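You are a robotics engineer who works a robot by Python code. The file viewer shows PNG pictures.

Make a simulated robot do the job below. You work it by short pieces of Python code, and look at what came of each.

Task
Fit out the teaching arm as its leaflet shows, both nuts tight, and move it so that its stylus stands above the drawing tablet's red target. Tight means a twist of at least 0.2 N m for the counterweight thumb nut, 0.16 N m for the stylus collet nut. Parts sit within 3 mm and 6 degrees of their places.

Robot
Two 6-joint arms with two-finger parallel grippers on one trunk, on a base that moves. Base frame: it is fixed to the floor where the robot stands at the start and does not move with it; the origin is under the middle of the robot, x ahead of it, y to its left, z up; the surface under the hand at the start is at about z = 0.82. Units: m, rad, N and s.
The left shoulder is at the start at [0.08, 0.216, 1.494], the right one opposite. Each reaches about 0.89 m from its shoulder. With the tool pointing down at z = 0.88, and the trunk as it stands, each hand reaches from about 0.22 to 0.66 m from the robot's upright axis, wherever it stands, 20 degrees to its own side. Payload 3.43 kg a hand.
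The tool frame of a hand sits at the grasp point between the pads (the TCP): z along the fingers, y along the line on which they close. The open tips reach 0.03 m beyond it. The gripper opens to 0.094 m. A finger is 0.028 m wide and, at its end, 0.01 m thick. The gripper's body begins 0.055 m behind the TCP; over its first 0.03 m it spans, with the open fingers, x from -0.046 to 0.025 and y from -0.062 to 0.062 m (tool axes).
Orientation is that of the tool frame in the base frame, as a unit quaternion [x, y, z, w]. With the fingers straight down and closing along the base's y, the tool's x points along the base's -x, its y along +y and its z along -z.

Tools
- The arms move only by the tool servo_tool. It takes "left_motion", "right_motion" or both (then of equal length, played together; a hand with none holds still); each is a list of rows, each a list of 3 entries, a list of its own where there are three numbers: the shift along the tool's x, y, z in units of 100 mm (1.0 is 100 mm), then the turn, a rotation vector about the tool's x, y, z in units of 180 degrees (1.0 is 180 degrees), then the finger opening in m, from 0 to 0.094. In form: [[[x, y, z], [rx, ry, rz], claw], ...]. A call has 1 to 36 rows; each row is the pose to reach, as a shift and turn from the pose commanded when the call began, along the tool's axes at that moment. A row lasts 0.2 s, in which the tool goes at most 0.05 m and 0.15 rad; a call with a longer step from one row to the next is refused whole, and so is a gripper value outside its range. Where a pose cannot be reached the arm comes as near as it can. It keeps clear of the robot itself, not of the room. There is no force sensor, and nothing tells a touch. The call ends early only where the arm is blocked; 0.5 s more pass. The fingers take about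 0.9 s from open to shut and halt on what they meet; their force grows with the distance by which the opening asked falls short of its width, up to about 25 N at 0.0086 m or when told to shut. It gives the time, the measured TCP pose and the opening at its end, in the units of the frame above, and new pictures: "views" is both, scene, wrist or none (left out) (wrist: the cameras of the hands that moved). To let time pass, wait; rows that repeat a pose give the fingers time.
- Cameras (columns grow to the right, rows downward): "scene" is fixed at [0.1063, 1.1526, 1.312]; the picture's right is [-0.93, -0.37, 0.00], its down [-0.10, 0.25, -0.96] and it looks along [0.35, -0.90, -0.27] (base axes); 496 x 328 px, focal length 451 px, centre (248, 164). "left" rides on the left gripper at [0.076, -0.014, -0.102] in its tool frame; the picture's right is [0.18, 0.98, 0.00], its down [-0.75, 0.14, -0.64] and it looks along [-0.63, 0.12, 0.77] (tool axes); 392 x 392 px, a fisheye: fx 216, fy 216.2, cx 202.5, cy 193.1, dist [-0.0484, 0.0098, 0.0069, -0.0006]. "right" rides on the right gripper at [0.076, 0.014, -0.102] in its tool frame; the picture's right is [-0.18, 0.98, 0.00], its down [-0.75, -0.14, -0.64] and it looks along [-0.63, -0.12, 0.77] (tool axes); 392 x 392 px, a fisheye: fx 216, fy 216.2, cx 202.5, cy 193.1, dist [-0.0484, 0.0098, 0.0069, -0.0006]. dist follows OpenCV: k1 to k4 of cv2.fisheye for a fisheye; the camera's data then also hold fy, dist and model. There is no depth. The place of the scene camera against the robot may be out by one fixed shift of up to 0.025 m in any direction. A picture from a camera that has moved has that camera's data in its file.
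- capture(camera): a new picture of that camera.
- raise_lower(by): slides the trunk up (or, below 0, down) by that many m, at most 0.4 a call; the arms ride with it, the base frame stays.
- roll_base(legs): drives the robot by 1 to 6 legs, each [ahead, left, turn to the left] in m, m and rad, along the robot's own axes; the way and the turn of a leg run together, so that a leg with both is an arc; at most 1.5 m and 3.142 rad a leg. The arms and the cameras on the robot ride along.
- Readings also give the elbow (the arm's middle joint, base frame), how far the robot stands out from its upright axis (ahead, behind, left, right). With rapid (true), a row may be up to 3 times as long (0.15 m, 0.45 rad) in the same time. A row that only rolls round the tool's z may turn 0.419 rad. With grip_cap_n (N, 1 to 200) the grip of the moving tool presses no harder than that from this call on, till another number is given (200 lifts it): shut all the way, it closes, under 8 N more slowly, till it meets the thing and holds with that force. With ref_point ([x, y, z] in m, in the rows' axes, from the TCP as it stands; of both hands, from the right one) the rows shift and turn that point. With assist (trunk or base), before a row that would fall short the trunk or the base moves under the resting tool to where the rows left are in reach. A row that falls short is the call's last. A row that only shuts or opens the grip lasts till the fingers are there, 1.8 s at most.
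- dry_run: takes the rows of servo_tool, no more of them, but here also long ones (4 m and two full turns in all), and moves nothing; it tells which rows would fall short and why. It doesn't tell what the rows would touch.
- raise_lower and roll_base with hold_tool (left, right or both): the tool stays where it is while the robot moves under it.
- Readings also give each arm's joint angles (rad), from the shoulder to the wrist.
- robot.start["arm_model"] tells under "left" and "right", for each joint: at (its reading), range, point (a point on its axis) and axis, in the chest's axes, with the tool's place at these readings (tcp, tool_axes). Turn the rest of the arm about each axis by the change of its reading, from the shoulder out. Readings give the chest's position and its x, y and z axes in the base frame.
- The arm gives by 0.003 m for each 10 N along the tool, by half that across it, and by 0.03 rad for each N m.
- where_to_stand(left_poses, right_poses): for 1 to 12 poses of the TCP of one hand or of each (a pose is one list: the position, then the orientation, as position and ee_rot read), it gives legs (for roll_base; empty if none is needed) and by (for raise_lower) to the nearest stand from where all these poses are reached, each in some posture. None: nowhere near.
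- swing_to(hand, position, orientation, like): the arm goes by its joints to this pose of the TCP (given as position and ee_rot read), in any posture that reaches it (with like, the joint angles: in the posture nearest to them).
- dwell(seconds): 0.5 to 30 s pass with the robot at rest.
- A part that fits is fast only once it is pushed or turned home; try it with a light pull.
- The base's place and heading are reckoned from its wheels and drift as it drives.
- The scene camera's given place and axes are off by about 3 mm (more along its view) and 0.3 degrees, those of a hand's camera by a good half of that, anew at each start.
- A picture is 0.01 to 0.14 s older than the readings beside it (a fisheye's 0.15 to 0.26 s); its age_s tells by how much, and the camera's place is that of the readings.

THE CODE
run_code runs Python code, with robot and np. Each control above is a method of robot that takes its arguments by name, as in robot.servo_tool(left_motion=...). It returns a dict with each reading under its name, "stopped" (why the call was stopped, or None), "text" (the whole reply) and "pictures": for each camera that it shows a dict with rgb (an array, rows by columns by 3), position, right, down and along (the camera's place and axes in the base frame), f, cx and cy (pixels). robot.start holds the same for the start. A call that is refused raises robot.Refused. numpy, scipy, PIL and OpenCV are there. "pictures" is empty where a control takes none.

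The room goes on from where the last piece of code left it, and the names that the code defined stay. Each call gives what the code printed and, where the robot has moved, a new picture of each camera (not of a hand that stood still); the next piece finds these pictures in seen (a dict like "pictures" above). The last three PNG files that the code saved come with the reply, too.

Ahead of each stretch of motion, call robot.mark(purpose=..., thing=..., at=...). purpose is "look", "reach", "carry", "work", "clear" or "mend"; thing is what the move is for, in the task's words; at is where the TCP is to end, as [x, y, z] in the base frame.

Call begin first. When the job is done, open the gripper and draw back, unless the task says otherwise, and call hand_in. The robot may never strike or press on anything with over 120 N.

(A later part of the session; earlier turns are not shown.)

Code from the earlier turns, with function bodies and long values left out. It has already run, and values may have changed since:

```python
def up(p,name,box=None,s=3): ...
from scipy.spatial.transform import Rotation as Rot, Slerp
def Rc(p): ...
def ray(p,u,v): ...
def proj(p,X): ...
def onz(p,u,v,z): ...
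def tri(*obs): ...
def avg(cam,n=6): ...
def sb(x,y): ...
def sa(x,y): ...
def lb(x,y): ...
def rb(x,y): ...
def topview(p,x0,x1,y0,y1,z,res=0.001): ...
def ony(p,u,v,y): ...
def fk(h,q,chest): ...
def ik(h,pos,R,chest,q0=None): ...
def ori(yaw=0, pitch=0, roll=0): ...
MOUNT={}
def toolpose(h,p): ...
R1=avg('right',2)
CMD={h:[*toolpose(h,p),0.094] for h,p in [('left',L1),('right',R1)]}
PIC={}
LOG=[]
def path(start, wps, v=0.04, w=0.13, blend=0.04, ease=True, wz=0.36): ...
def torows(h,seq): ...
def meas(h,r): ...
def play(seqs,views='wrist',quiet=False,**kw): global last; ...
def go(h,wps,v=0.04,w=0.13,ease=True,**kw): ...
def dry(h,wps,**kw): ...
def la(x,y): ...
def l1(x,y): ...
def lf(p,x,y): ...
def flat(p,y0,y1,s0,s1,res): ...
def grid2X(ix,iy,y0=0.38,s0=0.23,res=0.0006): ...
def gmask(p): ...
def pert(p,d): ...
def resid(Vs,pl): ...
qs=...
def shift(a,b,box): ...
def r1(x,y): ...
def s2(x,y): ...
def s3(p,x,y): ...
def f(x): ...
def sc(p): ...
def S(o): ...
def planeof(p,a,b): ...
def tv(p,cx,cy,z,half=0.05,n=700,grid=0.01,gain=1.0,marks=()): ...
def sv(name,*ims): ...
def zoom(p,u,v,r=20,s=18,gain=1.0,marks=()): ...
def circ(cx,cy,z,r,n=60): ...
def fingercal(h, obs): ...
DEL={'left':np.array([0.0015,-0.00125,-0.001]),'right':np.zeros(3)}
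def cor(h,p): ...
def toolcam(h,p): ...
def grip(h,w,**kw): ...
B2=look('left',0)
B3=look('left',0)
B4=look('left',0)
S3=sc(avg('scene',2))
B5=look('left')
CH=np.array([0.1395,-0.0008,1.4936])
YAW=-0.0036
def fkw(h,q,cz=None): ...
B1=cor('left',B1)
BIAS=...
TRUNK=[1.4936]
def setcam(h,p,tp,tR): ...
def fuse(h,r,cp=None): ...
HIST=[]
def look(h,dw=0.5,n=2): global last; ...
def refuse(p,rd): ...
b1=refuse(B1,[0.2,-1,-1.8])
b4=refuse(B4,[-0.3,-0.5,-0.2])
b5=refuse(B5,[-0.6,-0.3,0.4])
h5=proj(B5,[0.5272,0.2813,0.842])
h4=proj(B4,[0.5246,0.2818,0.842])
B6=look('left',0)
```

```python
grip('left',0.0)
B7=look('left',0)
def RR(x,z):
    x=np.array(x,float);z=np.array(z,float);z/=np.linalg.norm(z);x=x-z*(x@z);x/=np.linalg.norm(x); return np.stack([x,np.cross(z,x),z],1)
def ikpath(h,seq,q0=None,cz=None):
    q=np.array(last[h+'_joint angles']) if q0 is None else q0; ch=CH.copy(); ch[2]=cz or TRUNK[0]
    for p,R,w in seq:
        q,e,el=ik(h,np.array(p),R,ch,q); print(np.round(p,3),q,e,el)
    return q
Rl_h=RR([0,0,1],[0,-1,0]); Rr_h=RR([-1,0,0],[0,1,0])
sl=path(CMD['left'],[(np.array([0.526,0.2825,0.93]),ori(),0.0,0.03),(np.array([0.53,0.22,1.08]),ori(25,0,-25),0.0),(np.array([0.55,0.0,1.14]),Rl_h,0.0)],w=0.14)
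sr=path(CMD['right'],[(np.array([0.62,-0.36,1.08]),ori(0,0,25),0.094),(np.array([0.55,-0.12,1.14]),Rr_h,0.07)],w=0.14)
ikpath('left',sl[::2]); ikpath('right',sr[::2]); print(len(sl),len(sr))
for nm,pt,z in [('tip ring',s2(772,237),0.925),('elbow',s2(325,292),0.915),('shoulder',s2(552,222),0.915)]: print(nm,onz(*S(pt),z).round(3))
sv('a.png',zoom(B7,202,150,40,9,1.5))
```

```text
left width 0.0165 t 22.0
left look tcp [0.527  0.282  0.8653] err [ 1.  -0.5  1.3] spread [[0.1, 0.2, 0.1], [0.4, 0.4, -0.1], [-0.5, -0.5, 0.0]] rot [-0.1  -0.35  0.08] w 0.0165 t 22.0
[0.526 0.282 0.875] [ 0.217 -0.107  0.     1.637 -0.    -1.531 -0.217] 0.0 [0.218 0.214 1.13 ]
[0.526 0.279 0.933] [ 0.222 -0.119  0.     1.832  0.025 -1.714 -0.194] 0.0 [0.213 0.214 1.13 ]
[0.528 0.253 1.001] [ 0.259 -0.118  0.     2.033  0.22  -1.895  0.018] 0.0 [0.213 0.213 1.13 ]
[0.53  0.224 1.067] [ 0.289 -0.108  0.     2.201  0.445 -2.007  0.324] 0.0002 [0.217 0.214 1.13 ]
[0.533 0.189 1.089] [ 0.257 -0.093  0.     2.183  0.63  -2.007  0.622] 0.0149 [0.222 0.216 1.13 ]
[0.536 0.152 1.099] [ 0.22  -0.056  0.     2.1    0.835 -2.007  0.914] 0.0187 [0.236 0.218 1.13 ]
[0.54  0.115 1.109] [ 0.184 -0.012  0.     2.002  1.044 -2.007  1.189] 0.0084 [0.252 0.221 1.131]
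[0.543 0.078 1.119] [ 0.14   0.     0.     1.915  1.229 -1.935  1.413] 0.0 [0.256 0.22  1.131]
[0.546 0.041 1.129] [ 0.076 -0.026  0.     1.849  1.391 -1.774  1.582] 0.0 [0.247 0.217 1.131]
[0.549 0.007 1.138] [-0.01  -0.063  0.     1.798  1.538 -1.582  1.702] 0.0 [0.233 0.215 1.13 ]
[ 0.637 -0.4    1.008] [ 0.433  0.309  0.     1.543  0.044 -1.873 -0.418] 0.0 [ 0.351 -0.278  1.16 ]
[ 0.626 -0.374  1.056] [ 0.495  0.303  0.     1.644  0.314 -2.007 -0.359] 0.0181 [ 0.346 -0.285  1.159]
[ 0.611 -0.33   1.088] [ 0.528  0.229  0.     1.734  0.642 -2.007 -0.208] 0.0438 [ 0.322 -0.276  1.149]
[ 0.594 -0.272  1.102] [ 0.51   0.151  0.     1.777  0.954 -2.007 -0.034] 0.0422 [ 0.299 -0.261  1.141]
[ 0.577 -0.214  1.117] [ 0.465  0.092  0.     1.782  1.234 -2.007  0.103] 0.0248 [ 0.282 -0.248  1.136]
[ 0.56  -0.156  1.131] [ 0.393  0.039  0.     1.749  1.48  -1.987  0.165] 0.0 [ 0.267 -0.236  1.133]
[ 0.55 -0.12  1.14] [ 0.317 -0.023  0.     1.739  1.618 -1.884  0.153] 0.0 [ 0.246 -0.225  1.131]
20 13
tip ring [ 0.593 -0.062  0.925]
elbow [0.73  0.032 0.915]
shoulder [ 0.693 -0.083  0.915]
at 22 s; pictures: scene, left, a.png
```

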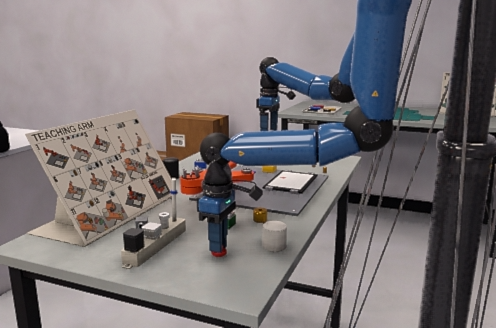

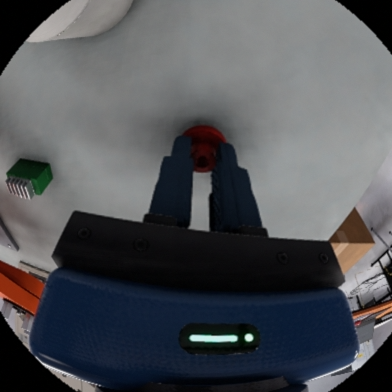

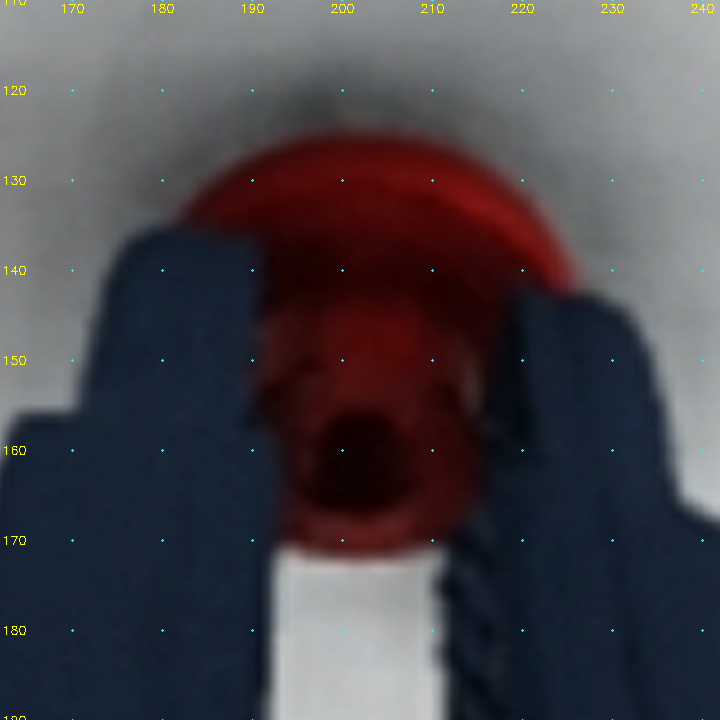

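```python
def ikw(h,pos,R,q0,cz=None):
    Rz=Rot.from_euler('z',YAW).as_matrix(); ch=CH.copy(); ch[2]=cz or TRUNK[0]
    return ik(h,Rz.T@(np.array(pos,float)-ch),Rz.T@R,np.zeros(3),q0)
def jwps(h,a,b,n=8,q0=None,qb=None,show=True):
    # waypoints from pose a to pose b, straight in joint space
    q0=np.array(last[h+'_joint angles']) if q0 is None else q0
    qa,ea,_=ikw(h,a[0],a[1],q0); qb,eb,_=ikw(h,b[0],b[1],qa if qb is None else np.array(qb))
    if show: print(h,'from',qa,ea,'to',qb,eb)
    out=[]
    for t in np.linspace(0,1,n+1)[1:-1]:
        p,R=fkw(h,qa+(qb-qa)*t,TRUNK[0]); out.append((p,R,a[2]+(b[2]-a[2])*t))
    return out+[(np.array(b[0],float),b[1],b[2])]
def stretch(h,wps,n,**kw):
    v,w=kw.get('v',0.04),kw.get('w',0.13)
    for k in np.linspace(1,0.1,91):
        s=path(CMD[h],wps,v*k,w*k)
        if len(s)>=n: return s
    return s
def both(wl,wr,v=0.04,w=0.13,**kw):
    W={'left':[(np.array(x[0],float),)+tuple(x[1:]) for x in wl],'right':[(np.array(x[0],float),)+tuple(x[1:]) for x in wr]}
    n=max(len(path(CMD[h],W[h],v,w)) for h in W)
    return {h:stretch(h,W[h],n,v=v,w=w) for h in W}
def dryseq(seqs):
    n=max(len(s) for s in seqs.values()); st=1 if n<=36 else 2
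    print(n,robot.dry_run(**{h+'_motion':torows(h,(list(s)+[s[-1]]*(n-len(s)))[::-st][::-1]) for h,s in seqs.items()})['text'])
up0=(np.array([0.526,0.2825,0.92]),ori(),0.0)
wl=[up0]+jwps('left',up0,([0.57,0.0,1.12],Rl_h,0.0),qb=[0,0,0,1.7,1.5,-1.5,1.7])
wr=jwps('right',CMD['right'],([0.57,-0.125,1.12],Rr_h,0.07),qb=[0.3,0,0,1.7,1.6,-1.8,0.1])
for x in wl+wr: print(x[0].round(3),x[1][:,2].round(2))
sq=both(wl,wr,w=0.14); dryseq(sq)
```

```text
left from [ 0.222 -0.119  0.     1.791 -0.    -1.673 -0.219] 0.0 to [-0.023 -0.017  0.     1.67   1.569 -1.544  1.653] 0.0
right from [ 4.170e-01  3.070e-01  0.000e+00  1.519e+00 -1.000e-03 -1.828e+00
 -4.180e-01] 0.0 to [ 0.308  0.036  0.     1.61   1.595 -1.881  0.079] 0.0
[0.526 0.282 0.92 ] [ 0.  0. -1.]
[0.542 0.235 0.923] [ 0.05 -0.19 -0.98]
[0.555 0.188 0.934] [ 0.08 -0.37 -0.92]
[0.564 0.144 0.952] [ 0.09 -0.55 -0.83]
[0.57  0.103 0.977] [ 0.09 -0.7  -0.71]
[0.573 0.067 1.007] [ 0.08 -0.83 -0.56]
[0.573 0.037 1.042] [ 0.06 -0.92 -0.38]
[0.572 0.015 1.08 ] [ 0.03 -0.98 -0.2 ]
[0.57 0.   1.12] [ 0. -1.  0.]
[ 0.641 -0.357  0.991] [ 0.04  0.19 -0.98]
[ 0.64  -0.309  0.991] [ 0.07  0.37 -0.92]
[ 0.635 -0.264  0.999] [ 0.09  0.55 -0.83]
[ 0.627 -0.223  1.014] [ 0.09  0.7  -0.71]
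[ 0.616 -0.187  1.035] [ 0.08  0.83 -0.56]
[ 0.603 -0.159  1.06 ] [ 0.06  0.92 -0.38]
[ 0.587 -0.138  1.089] [ 0.03  0.98 -0.19]
[ 0.57  -0.125  1.12 ] [0. 1. 0.]
20 every row is in reach
at 22 s; pictures: scene
```

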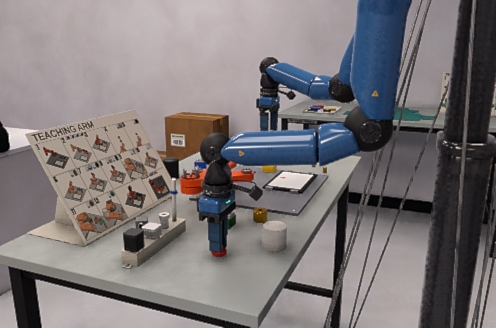

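```python
up0=(np.array([0.528,0.278,0.95]),ori(),0.0)
wl=[up0]+jwps('left',up0,([0.57,0.0,1.12],Rl_h,0.0),qb=[0,0,0,1.7,1.5,-1.5,1.7],show=False)
sq=both(wl,wr,w=0.14)
robot.mark(purpose='mend',thing='red button cap',at=[0.57,0.0,1.12])
play(sq,views=None)
H1=look('left'); H2=look('right',0)
sv('a.png',zoom(H1,202,150,40,9,1.3),zoom(H2,202,110,40,9,1.3))
```

```text
left t 27.2 cmd [0.57 0.   1.12] err cam mm [ 0.2 -0.1  0.6] err read [ 0.2 -0.1  0.6] rot deg [0.   0.11 0.11] w 0.0165 q [-0.023, -0.014, 0.0, 1.672, 1.567, -1.545, 1.66] chest z 1.4931
right t 27.2 cmd [ 0.57  -0.125  1.12 ] err cam mm [-2.   0.2  1.8] err read [-2.   0.2  1.8] rot deg [0.   0.24 0.08] w 0.0701 q [0.307, 0.037, 0.0, 1.616, 1.595, -1.881, 0.089] chest z 1.4931
left look tcp [5.7100e-01 1.0000e-04 1.1207e+00] err [1.  0.1 0.7] spread [[-0.5, -0.1, -0.4], [-0.4, -0.1, -0.5], [0.9, 0.2, 0.9]] rot [ 0.01  0.06 -0.03] w 0.0165 t 27.7
right look tcp [ 0.5689 -0.1251  1.1213] err [-1.1 -0.1  1.3] spread [[-1.0, 0.3, 0.6], [1.7, 0.2, 0.6], [-0.6, -0.5, -1.2]] rot [-0.1   0.17  0.04] w 0.0701 t 27.7
at 28 s; pictures: scene, right, left, a.png
```

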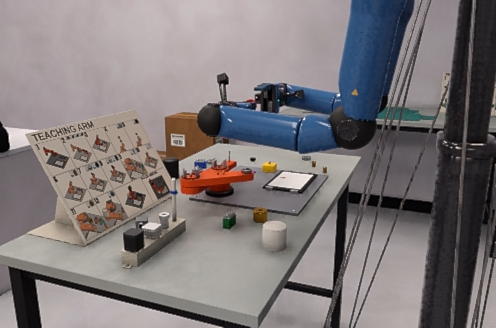

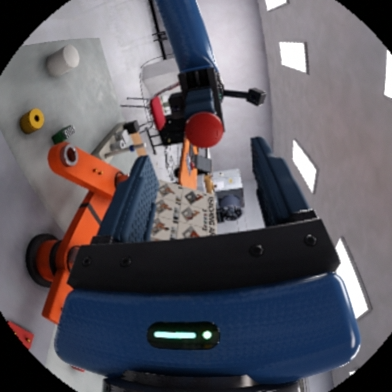

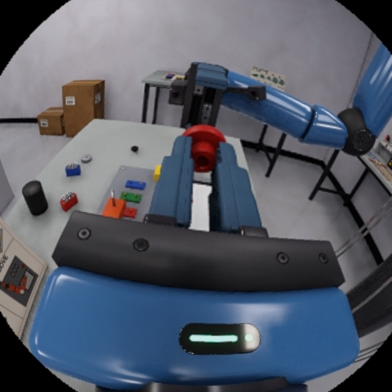

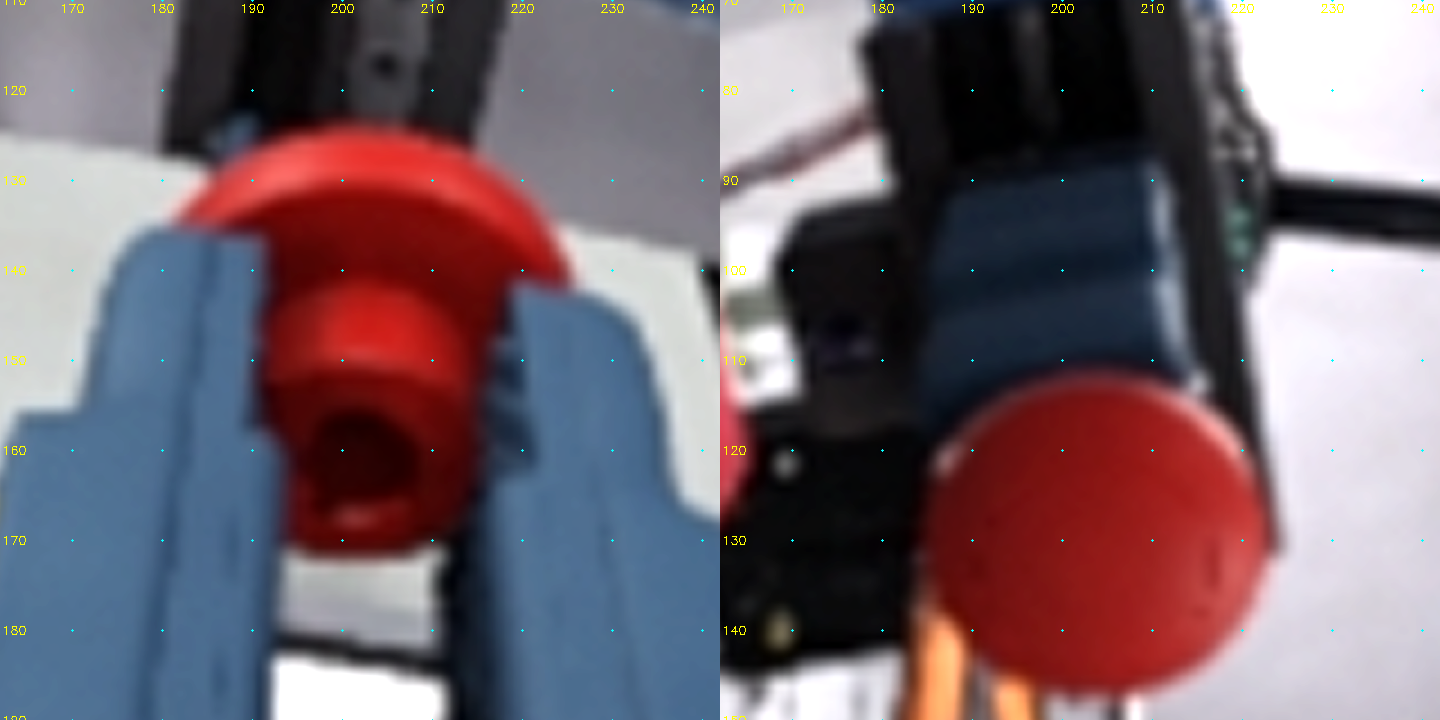

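```python
sv('a.png',zoom(H2,148,165,18,10,1.3),zoom(H2,257,145,18,10,1.3),zoom(R1,128,168,18,10,1.5),zoom(R1,275,145,18,10,1.5))
up(H2,'b.png',(0,20,200,380),4); up(H1,'c.png',(0,110,200,260),7)
```

```text
at 28 s; pictures: a.png, b.png, c.png
```

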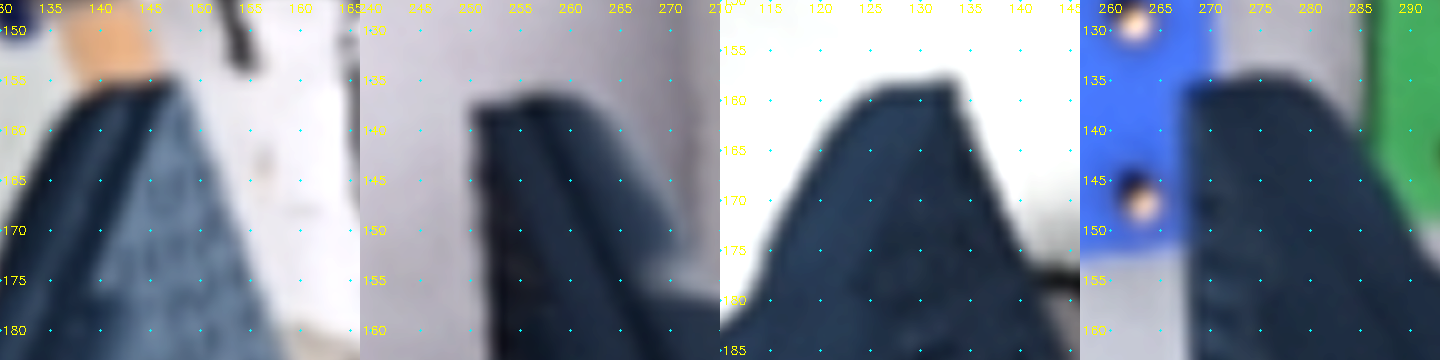

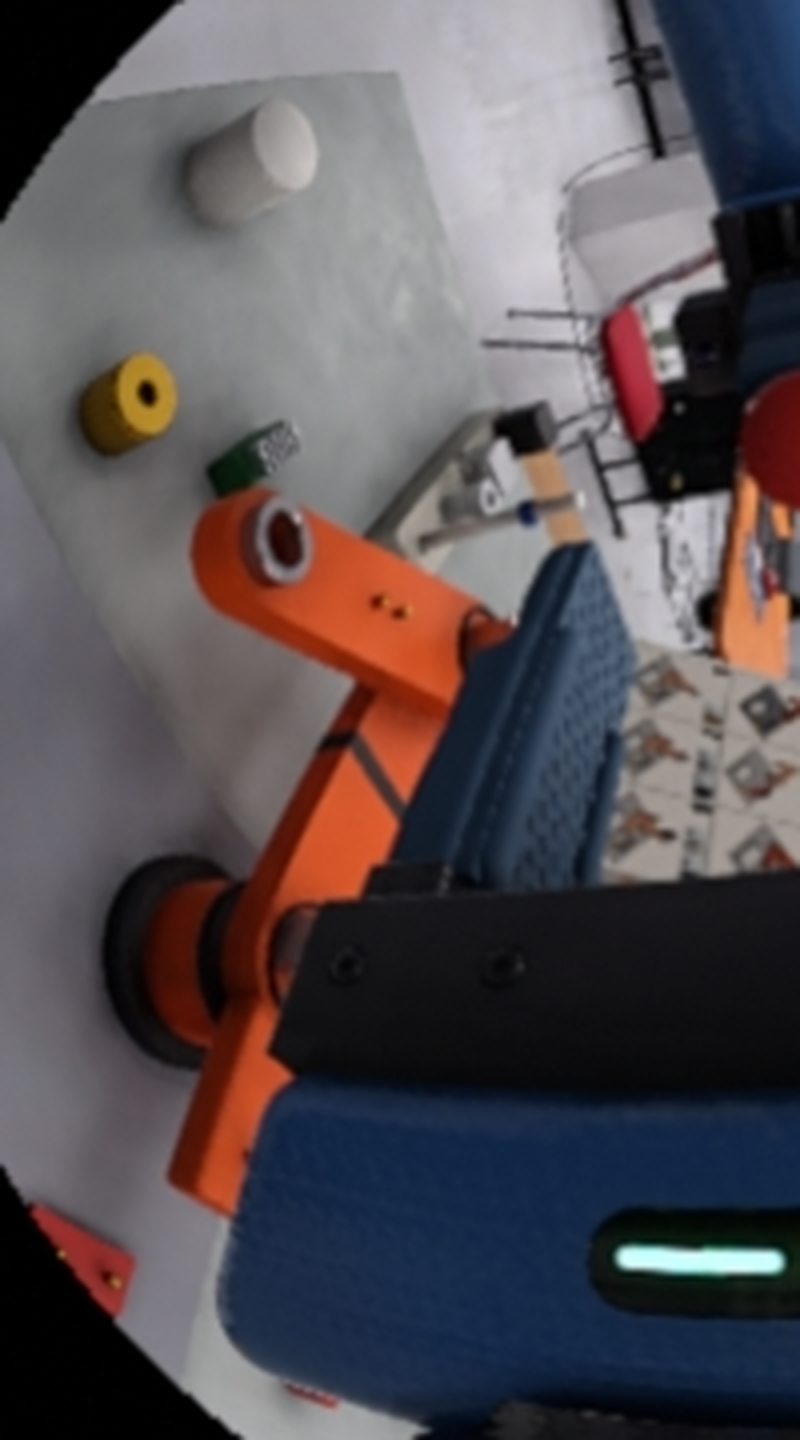

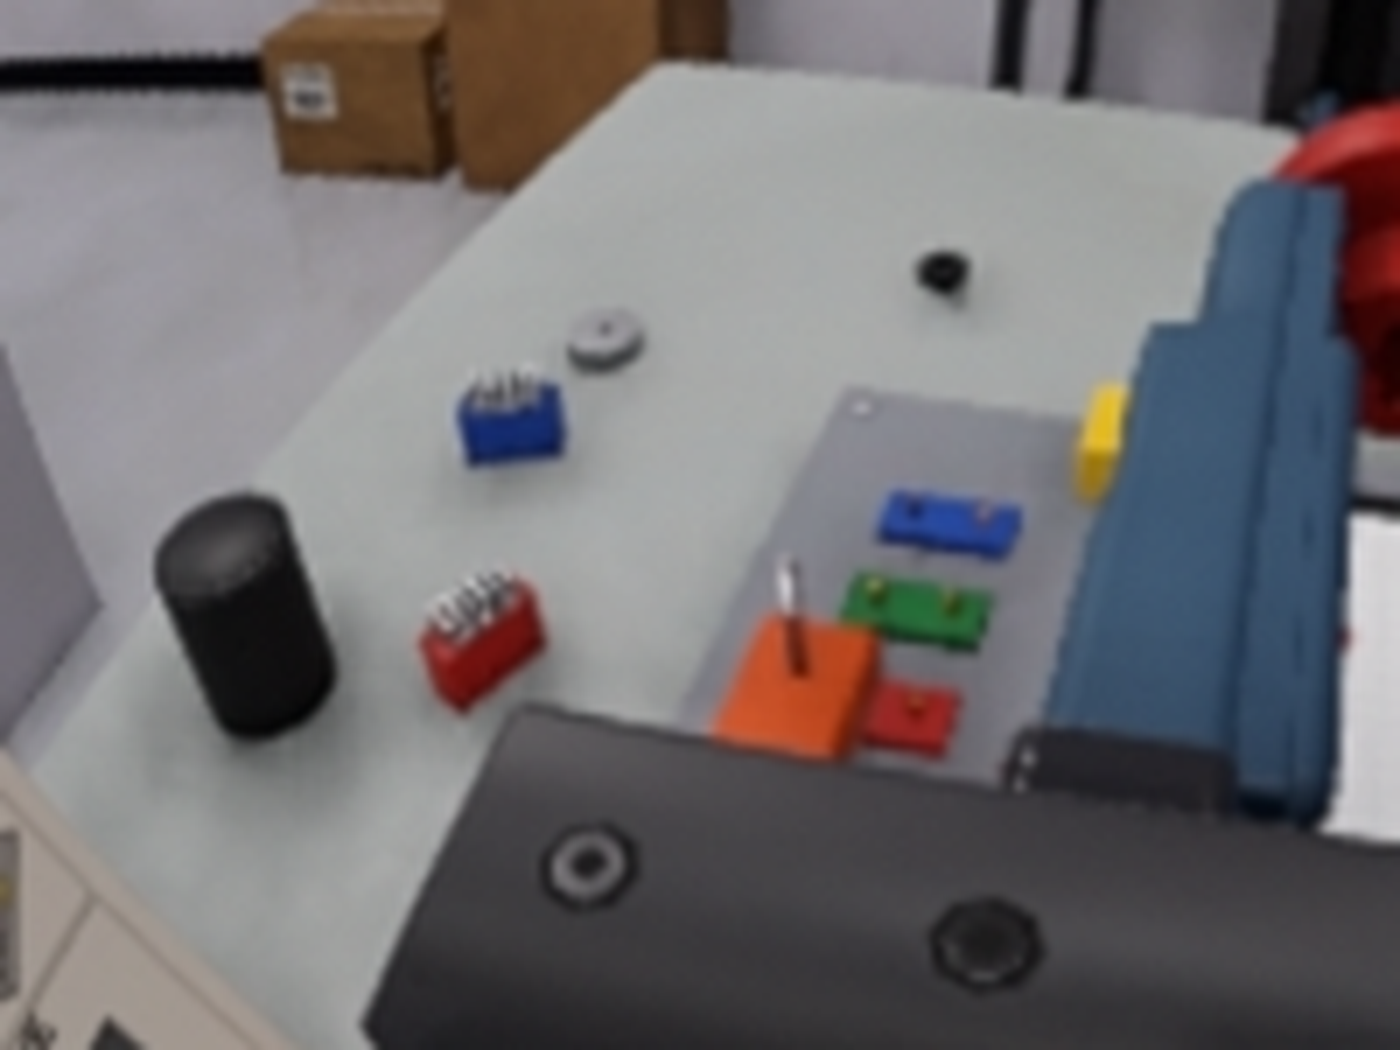

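```python
print(fingercal('right',[(147.8,154.7,-1,0.0701),(249.8,137.3,1,0.0701),(133.3,157.7,-1,0.0941),(267.3,135.5,1,0.0941)]))
tc=toolcam('right',H2)
for z in (0.0875,):
    print([onz(tc,u,v,z).round(4) for u,v in [(184.2,129),(222.8,130),(203.8,110.9),(203.8,147.5)]])
tl=toolcam('left',H1); print('hole',onz(tl,202.6,161.2,0.021).round(4),'rim edge',onz(tl,203,124,0.0375).round(4))
```

```text
(array([10.39, -1.35, 28.35,  0.83]), array([ 0.24, -0.12,  0.25,  0.11, -0.25,  0.13, -0.26, -0.12]))
[array([ 0.0004, -0.0175,  0.0875]), array([-0.0074,  0.0182,  0.0875]), array([0.0148, 0.004 , 0.0875]), array([-0.023 , -0.003 ,  0.0875])]
hole [0.0007 0.0008 0.021 ] rim edge [ 0.0205 -0.0026  0.0375]
at 28 s; pictures: none, as the robot has not moved
```

```python
DEL['right']=np.array([-0.0027,-0.00135,-0.0005])
wp=[([0.5715,-0.085,1.1212],Rr_h,0.07,0.022),([0.5715,-0.0578,1.1212],Rr_h,0.07,0.012)]
dry('right',wp)
go('right',wp,views=None)
H3=look('right',0); H4=look('left',0)
tc=toolcam('right',H3)
sv('a.png',zoom(tc,202,160,55,7,1.3,marks=[circ(0,0,0.02,0.0182)]),zoom(H4,202,150,55,7,1.3))
```

```text
every row is in reach
right t 29.2 cmd [ 0.5715 -0.0578  1.1212] err cam mm [-0.9 -1.8 -0.2] err read [-0.9 -1.8 -0.2] rot deg [-0.24  0.32  0.  ] w 0.0701 q [0.129, 0.002, 0.0, 1.656, 1.58, -1.703, 0.091] chest z 1.4931
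right look tcp [ 0.5714 -0.0596  1.1213] err [-0.1 -1.8  0.1] spread [[-0.8, -0.0, -0.3], [1.3, 0.5, 0.6], [-0.5, -0.5, -0.3]] rot [-0.15  0.21  0.03] w 0.0701 t 29.2
left look tcp [5.7090e-01 2.0000e-04 1.1207e+00] err [0.9 0.2 0.7] spread [[-0.4, -0.1, -0.4], [-0.4, -0.1, -0.5], [0.8, 0.2, 0.9]] rot [ 0.03  0.08 -0.03] w 0.0165 t 29.2
at 29 s; pictures: scene, right, left, a.png
```

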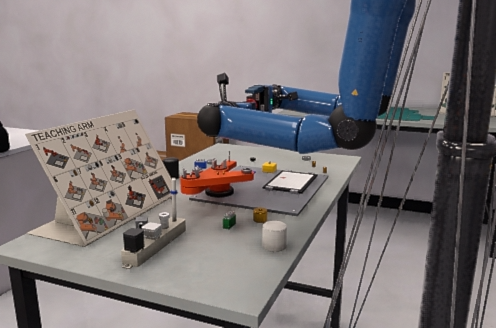

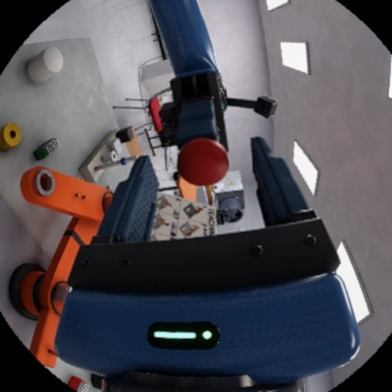

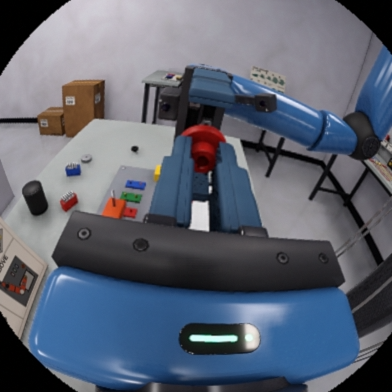

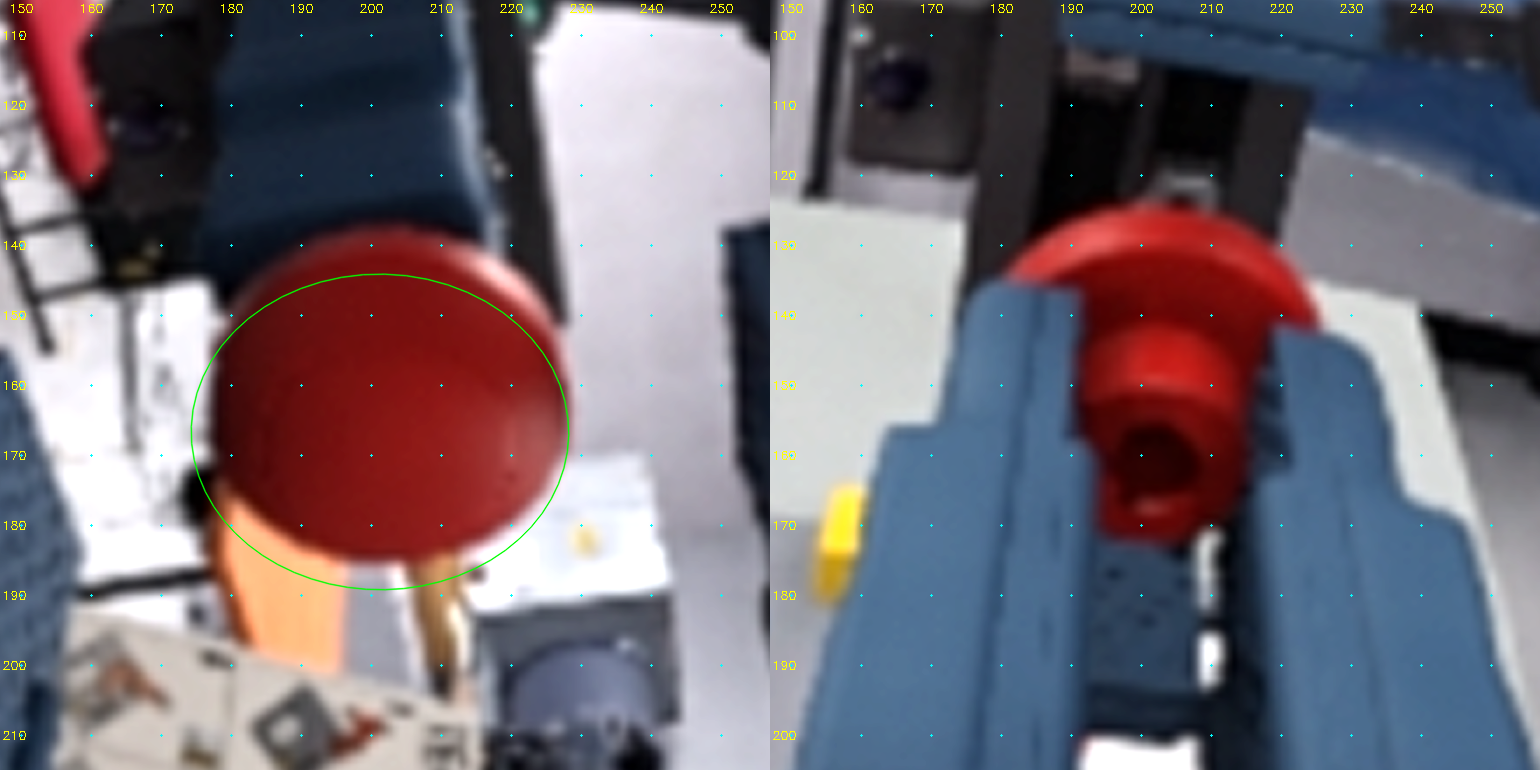

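```python
play({'right':[(np.array([0.571,-0.0553,1.1216]),Rr_h,0.07),(np.array([0.571,-0.0553,1.1216]),Rr_h,0.0)]},views=None)
H5=look('right',0); H6=look('left',0)
tc=toolcam('right',H5)
sv('a.png',zoom(tc,202,160,55,7,1.3,marks=[circ(0,0,0.02,0.018)]),zoom(H6,202,150,55,7,1.3))
```

```text
right t 30.7 cmd [ 0.571  -0.0553  1.1216] err cam mm [-0.5 -1.   1.9] err read [-0.5 -1.   1.9] rot deg [ 0.   -0.16  0.  ] w 0.0342 q [0.12, 0.0, 0.0, 1.656, 1.585, -1.695, 0.084] chest z 1.4931
right look tcp [ 0.5713 -0.0559  1.1223] err [ 0.3 -0.6  0.7] spread [[-0.8, -0.4, 1.2], [0.7, 0.2, 0.1], [0.0, 0.2, -1.3]] rot [ 0.14 -0.17  0.08] w 0.0342 t 30.7
left look tcp [5.7150e-01 5.0000e-04 1.1199e+00] err [ 1.5  0.5 -0.1] spread [[1.1, 0.7, 0.2], [-0.9, -0.4, -0.0], [-0.1, -0.4, -0.2]] rot [ 0.23  0.09 -0.  ] w 0.0165 t 30.7
at 31 s; pictures: scene, right, left, a.png
```

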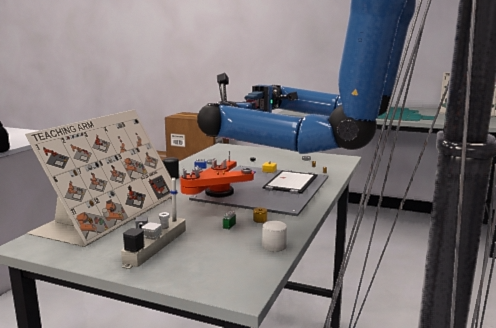

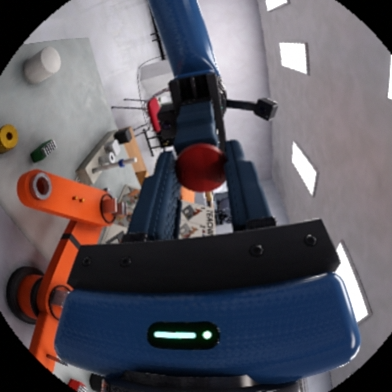

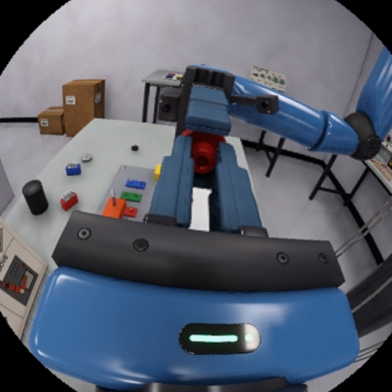

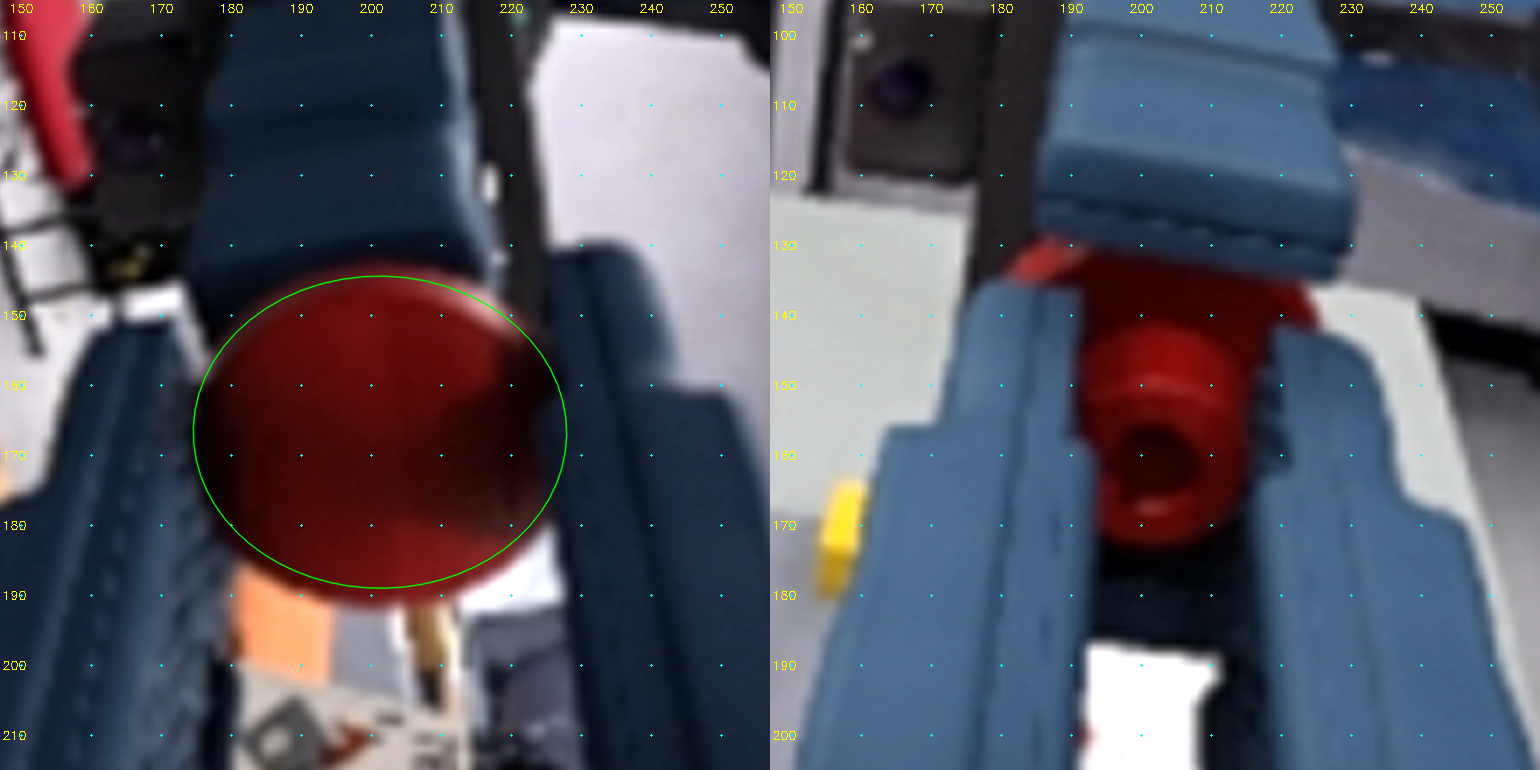

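```python
robot.mark(purpose='clear',thing='red button cap',at=[0.57,0.045,1.12])
grip('left',0.045)
go('left',[([0.57,0.04,1.12],Rl_h,0.045,0.02)],views=None)
H7=look('left'); H8=look('right',0)
tp,tR=H8['tp'],H8['tR']
def T2W(p,X): return p['tp']+np.asarray(X)@p['tR'].T
def W2T(p,X): return (np.asarray(X)-p['tp'])@p['tR']
sv('a.png',zoom(H7,203,135,30,12,1.3,marks=[T2W(H8,circ(0,0,0.036,0.0043)),T2W(H8,circ(0,0,0.036,0.009)),T2W(H8,circ(0,0,0.02,0.018))]),zoom(toolcam('right',H8),202,160,45,8,1.3,marks=[circ(0,0,0.02,0.018)]))
sv('b.png',zoom(H8,75,200,60,6),zoom(H2,85,150,60,6))
```

```text
left width 0.0447 t 31.7
left t 33.0 cmd [0.57 0.04 1.12] err cam mm [ 1.  -1.4  0. ] err read [ 1.  -1.4  0. ] rot deg [-0.06 -0.06  0.06] w 0.0447 q [0.089, -0.01, 0.0, 1.662, 1.58, -1.655, 1.649] chest z 1.4931
left look tcp [0.5709 0.0392 1.1201] err [ 0.9 -0.8  0.1] spread [[0.1, -0.5, -0.1], [-0.6, 0.3, -0.6], [0.5, 0.2, 0.7]] rot [-0.17 -0.19  0.13] w 0.0447 t 33.5
right look tcp [ 0.5713 -0.056   1.1221] err [ 0.3 -0.7  0.5] spread [[-0.8, -0.4, 1.1], [0.8, 0.2, 0.4], [0.0, 0.2, -1.5]] rot [ 0.07 -0.21  0.06] w 0.0342 t 33.5
at 33 s; pictures: scene, left, a.png, b.png
```

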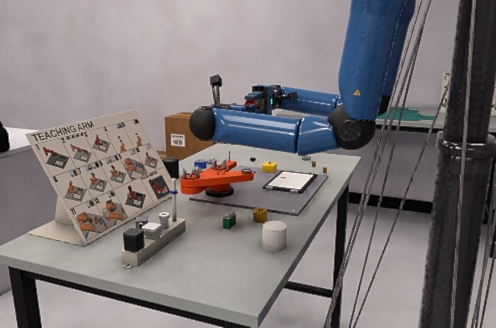

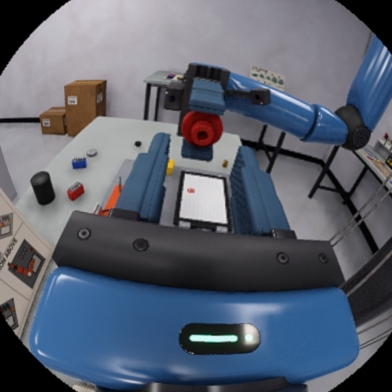

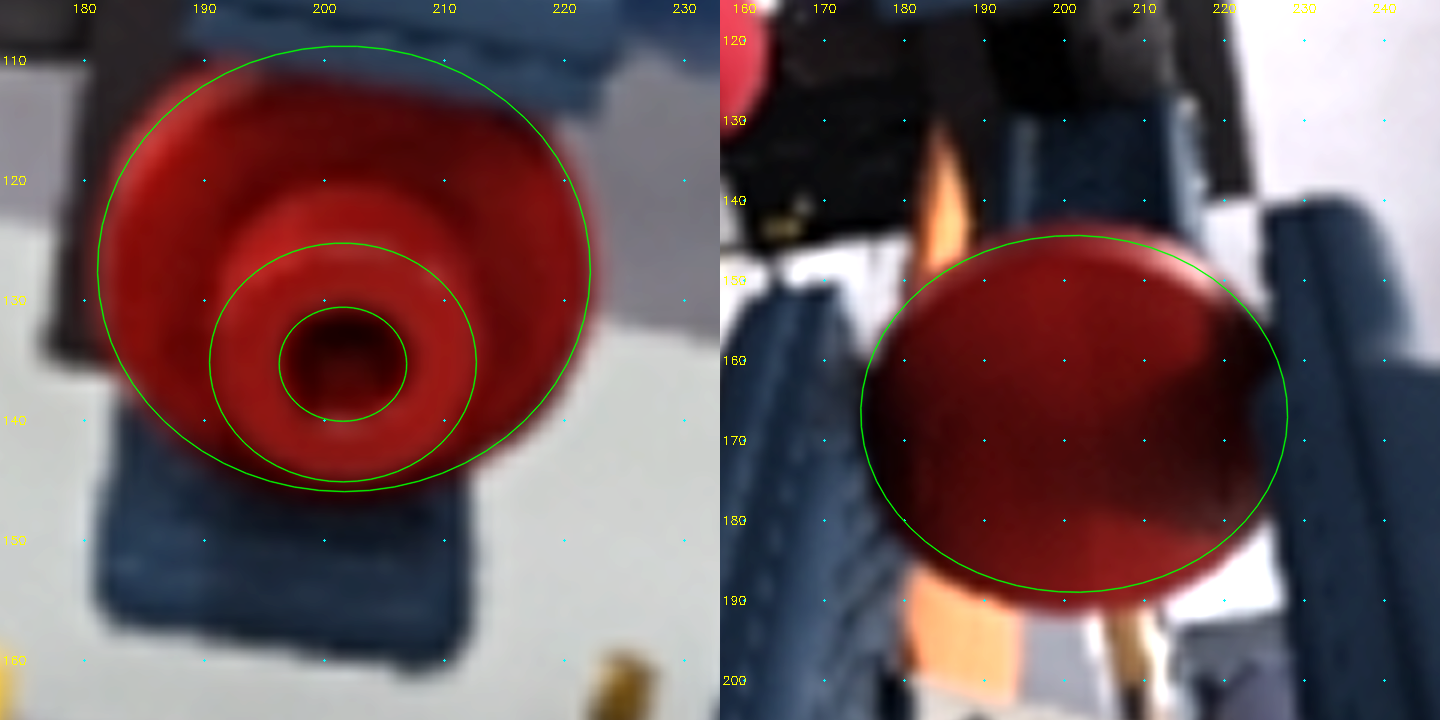

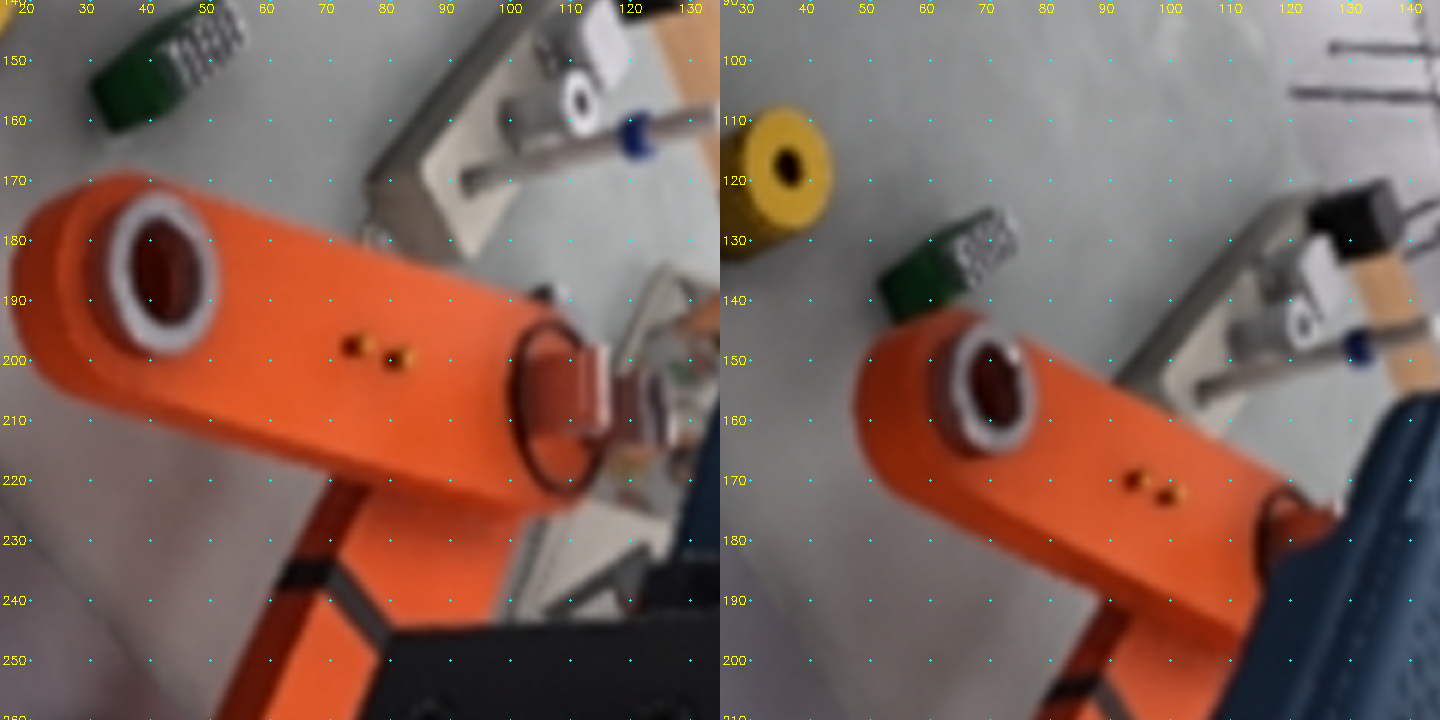

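```python
H2=setcam('right',H2,H2['tp'],H2['tR'])
print('ring',tri((H8,42,185.5),(H2,70.7,154.5),S(s2(772,237))))
print('pin1',tri((H8,74,197.5),(H2,94,170),S(s2(590,268))),'pin2',tri((H8,81,199.7),(H2,99.3,172.7),S(s2(545,270))))
print('elbow',tri((H8,108.5,208),S(s2(325,292))))
print('stylus',tri((H8,93,170.3),(H2,105.5,155.5),S(sb(386,545))))
def h1(x,y): return (H1,x/7-.5,110+y/7-.5)
print('stud base',tri(h1(800,670),S(s2(635,172))),'stud top',tri(h1(785,558),S(s2(635,92))))
for nm,pts,z in [('blue',[(467,466),(564,455)],0.821),('red',[(462,712),(546,643)],0.821),('disc2',[(605,329)],0.832),('nut',[(943,268)],0.838),('blackcap',[(272,690)],0.821)]:
    print(nm,[onz(*h1(*q),z).round(3) for q in pts])
print('blackcap top',tri(h1(222,552),S(s2(165,160))))
```

```text
ring (array([ 0.5716, -0.0085,  0.942 ]), [0.0006, 0.0005, 0.0006])
pin1 (array([0.6245, 0.032 , 0.936 ]), [0.0005, 0.0002, 0.0006]) pin2 (array([0.6371, 0.0416, 0.9362]), [0.0005, 0.0003, 0.0002])
elbow (array([0.6989, 0.0891, 0.935 ]), [0.0007, 0.0007])
stylus (array([0.6837, 0.2092, 0.8522]), [0.0004, 0.0008, 0.001])
stud base (array([ 0.6968, -0.1691,  0.9133]), [0.0002, 0.0002]) stud top (array([ 0.7001, -0.1766,  0.9452]), [0.0006, 0.0006])
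blue [array([ 0.921, -0.34 ,  0.821]), array([ 0.878, -0.356,  0.821])]
red [array([ 0.853, -0.209,  0.821]), array([ 0.835, -0.249,  0.821])]
disc2 [array([ 0.895, -0.437,  0.832])]
nut [array([ 0.747, -0.515,  0.838])]
blackcap [array([ 0.94 , -0.199,  0.821])]
blackcap top (array([ 0.9378, -0.1985,  0.8875]), [0.0006, 0.0006])
at 33 s; pictures: none, as the robot has not moved
```

```python
wl=jwps('left',CMD['left'],([0.521,0.228,1.04],ori(),0.07),qb=[0,0,0,2.0,0,-1.9,0])
wr=jwps('right',CMD['right'],([0.581,-0.271,1.04],ori(),0.0),qb=[0.1,0,0,1.9,0,-1.9,0])
for x in wl+wr: print(x[0].round(3),x[1][:,2].round(2))
sq=both(wl,wr,w=0.14); dryseq(sq)
```

```text
left from [ 0.091 -0.014  0.     1.667  1.578 -1.657  1.653] 0.0 to [ 0.048 -0.117  0.     2.158  0.    -2.007 -0.045] 0.0081
right from [ 0.119 -0.004  0.     1.66   1.581 -1.693  0.086] 0.0 to [ 0.145  0.068  0.     1.961 -0.    -2.007 -0.149] 0.0053
[0.561 0.042 1.094] [-0.02 -0.98 -0.2 ]
[0.554 0.053 1.069] [-0.03 -0.92 -0.4 ]
[0.549 0.071 1.048] [-0.03 -0.82 -0.57]
[0.545 0.095 1.032] [-0.02 -0.69 -0.73]
[0.541 0.125 1.022] [ 0.   -0.53 -0.85]
[0.536 0.158 1.02 ] [ 0.02 -0.36 -0.93]
[0.53  0.193 1.024] [ 0.03 -0.18 -0.98]
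[0.521 0.228 1.04 ] [ 0.  0. -1.]
[ 0.572 -0.061  1.095] [-0.01  0.98 -0.2 ]
[ 0.574 -0.075  1.071] [-0.01  0.92 -0.4 ]
[ 0.578 -0.097  1.05 ] [-0.    0.82 -0.57]
[ 0.581 -0.125  1.034] [ 0.01  0.69 -0.73]
[ 0.585 -0.158  1.024] [ 0.02  0.53 -0.85]
[ 0.586 -0.195  1.021] [ 0.03  0.36 -0.93]
[ 0.586 -0.233  1.026] [ 0.03  0.18 -0.98]
[ 0.581 -0.271  1.04 ] [ 0.  0. -1.]
18 left hand would fall short: row 17, 18 (row 17: joint 5 at its end (1 is at the shoulder); short by 0.015 m and 0.087 rad; no clear posture reaches the last pose from here; it does with the base 0.1 m ahead and 0.0 to the left; it does with the tool turned by [0.192, -0.192, 0.0] rad about the base axes; with assist the robot looks for a place from which the rows are in reach)
right hand would fall short: row 17, 18 (row 17: joint 5 at its end (1 is at the shoulder); short by 0.01 m and 0.035 rad; no clear posture reaches the last pose from here; it does with the base -0.071 m ahead and 0.071 to the left; it does with the tool turned by [-0.262, 0.0, 0.0] rad about the base axes; with assist the robot looks for a place from which the rows are in reach)
at 33 s; pictures: scene
```

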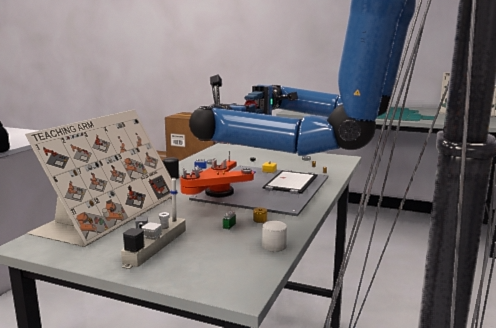

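```python
wl=jwps('left',CMD['left'],([0.521,0.228,1.008],ori(),0.07),qb=[0,0,0,2.0,0,-1.9,0],show=False)
wr=jwps('right',CMD['right'],([0.581,-0.271,1.008],ori(),0.0),qb=[0.1,0,0,1.9,0,-1.9,0],show=False)
print([x[0].round(3).tolist() for x in wl+wr])
sq=both(wl,wr,w=0.14)
n_=robot.dry_run(**{h+'_motion':torows(h,s) for h,s in sq.items()})['text']; print(n_)
if 'every row' in n_:
    robot.mark(purpose='carry',thing='red button cap',at=[0.631,-0.381,1.008])
    play(sq,views=None)
    r=robot.roll_base(legs=[[0.05,-0.11,0]]); last=r; print(r['text'])
```

```text
[[0.562, 0.042, 1.09], [0.555, 0.052, 1.063], [0.549, 0.07, 1.038], [0.545, 0.094, 1.019], [0.54, 0.124, 1.006], [0.535, 0.157, 0.999], [0.529, 0.192, 1.0], [0.521, 0.228, 1.008], [0.572, -0.061, 1.092], [0.575, -0.075, 1.064], [0.578, -0.096, 1.039], [0.581, -0.124, 1.02], [0.584, -0.157, 1.006], [0.585, -0.193, 1.0], [0.584, -0.232, 1.0], [0.581, -0.271, 1.008]]
every row is in reach
left t 37.5 cmd [0.521 0.228 1.008] err cam mm [ 2.  -0.5  2.5] err read [ 2.  -0.5  2.5] rot deg [ 0.   -0.23  0.11] w 0.0696 q [0.051, -0.113, 0.0, 2.073, 0.003, -1.955, -0.045] chest z 1.4931
right t 37.5 cmd [ 0.581 -0.271  1.008] err cam mm [ 0.8 -1.   0.4] err read [ 0.8 -1.   0.4] rot deg [-0.11  0.11  0.  ] w 0.0342 q [0.147, 0.058, 0.0, 1.88, -0.002, -1.937, -0.154] chest z 1.4931
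time_s: 39.3
left_position: [0.573, 0.1204, 1.0097]
left_ee_rot: [0.0, 1.0, 0.001, 0.001]
left_width: 0.0696
left_joint angles: [0.051, -0.113, 0.0, 2.072, 0.0, -1.955, -0.045]
left_elbow: [0.2615, 0.1087, 1.1321]
right_position: [0.6312, -0.3812, 1.0064]
right_ee_rot: [0.0, 1.0, 0.002, 0.0]
right_width: 0.0342
right_joint angles: [0.148, 0.058, 0.0, 1.88, 0.002, -1.937, -0.154]
right_elbow: [0.3233, -0.3305, 1.1344]
trunk travel left (down, up): [-0.825, 0.015]
robot x, y, heading: [0.1884, -0.1052, -0.003]
stands out: [0.491, 0.358, 0.352, 0.352]
chest position: [0.1881, -0.1103, 1.4936]
chest axes: [[1.0, -0.0041, -0.0009], [0.0041, 1.0, 0.0018], [0.0009, -0.0018, 1.0]]
at 39 s; pictures: scene, right, left
```

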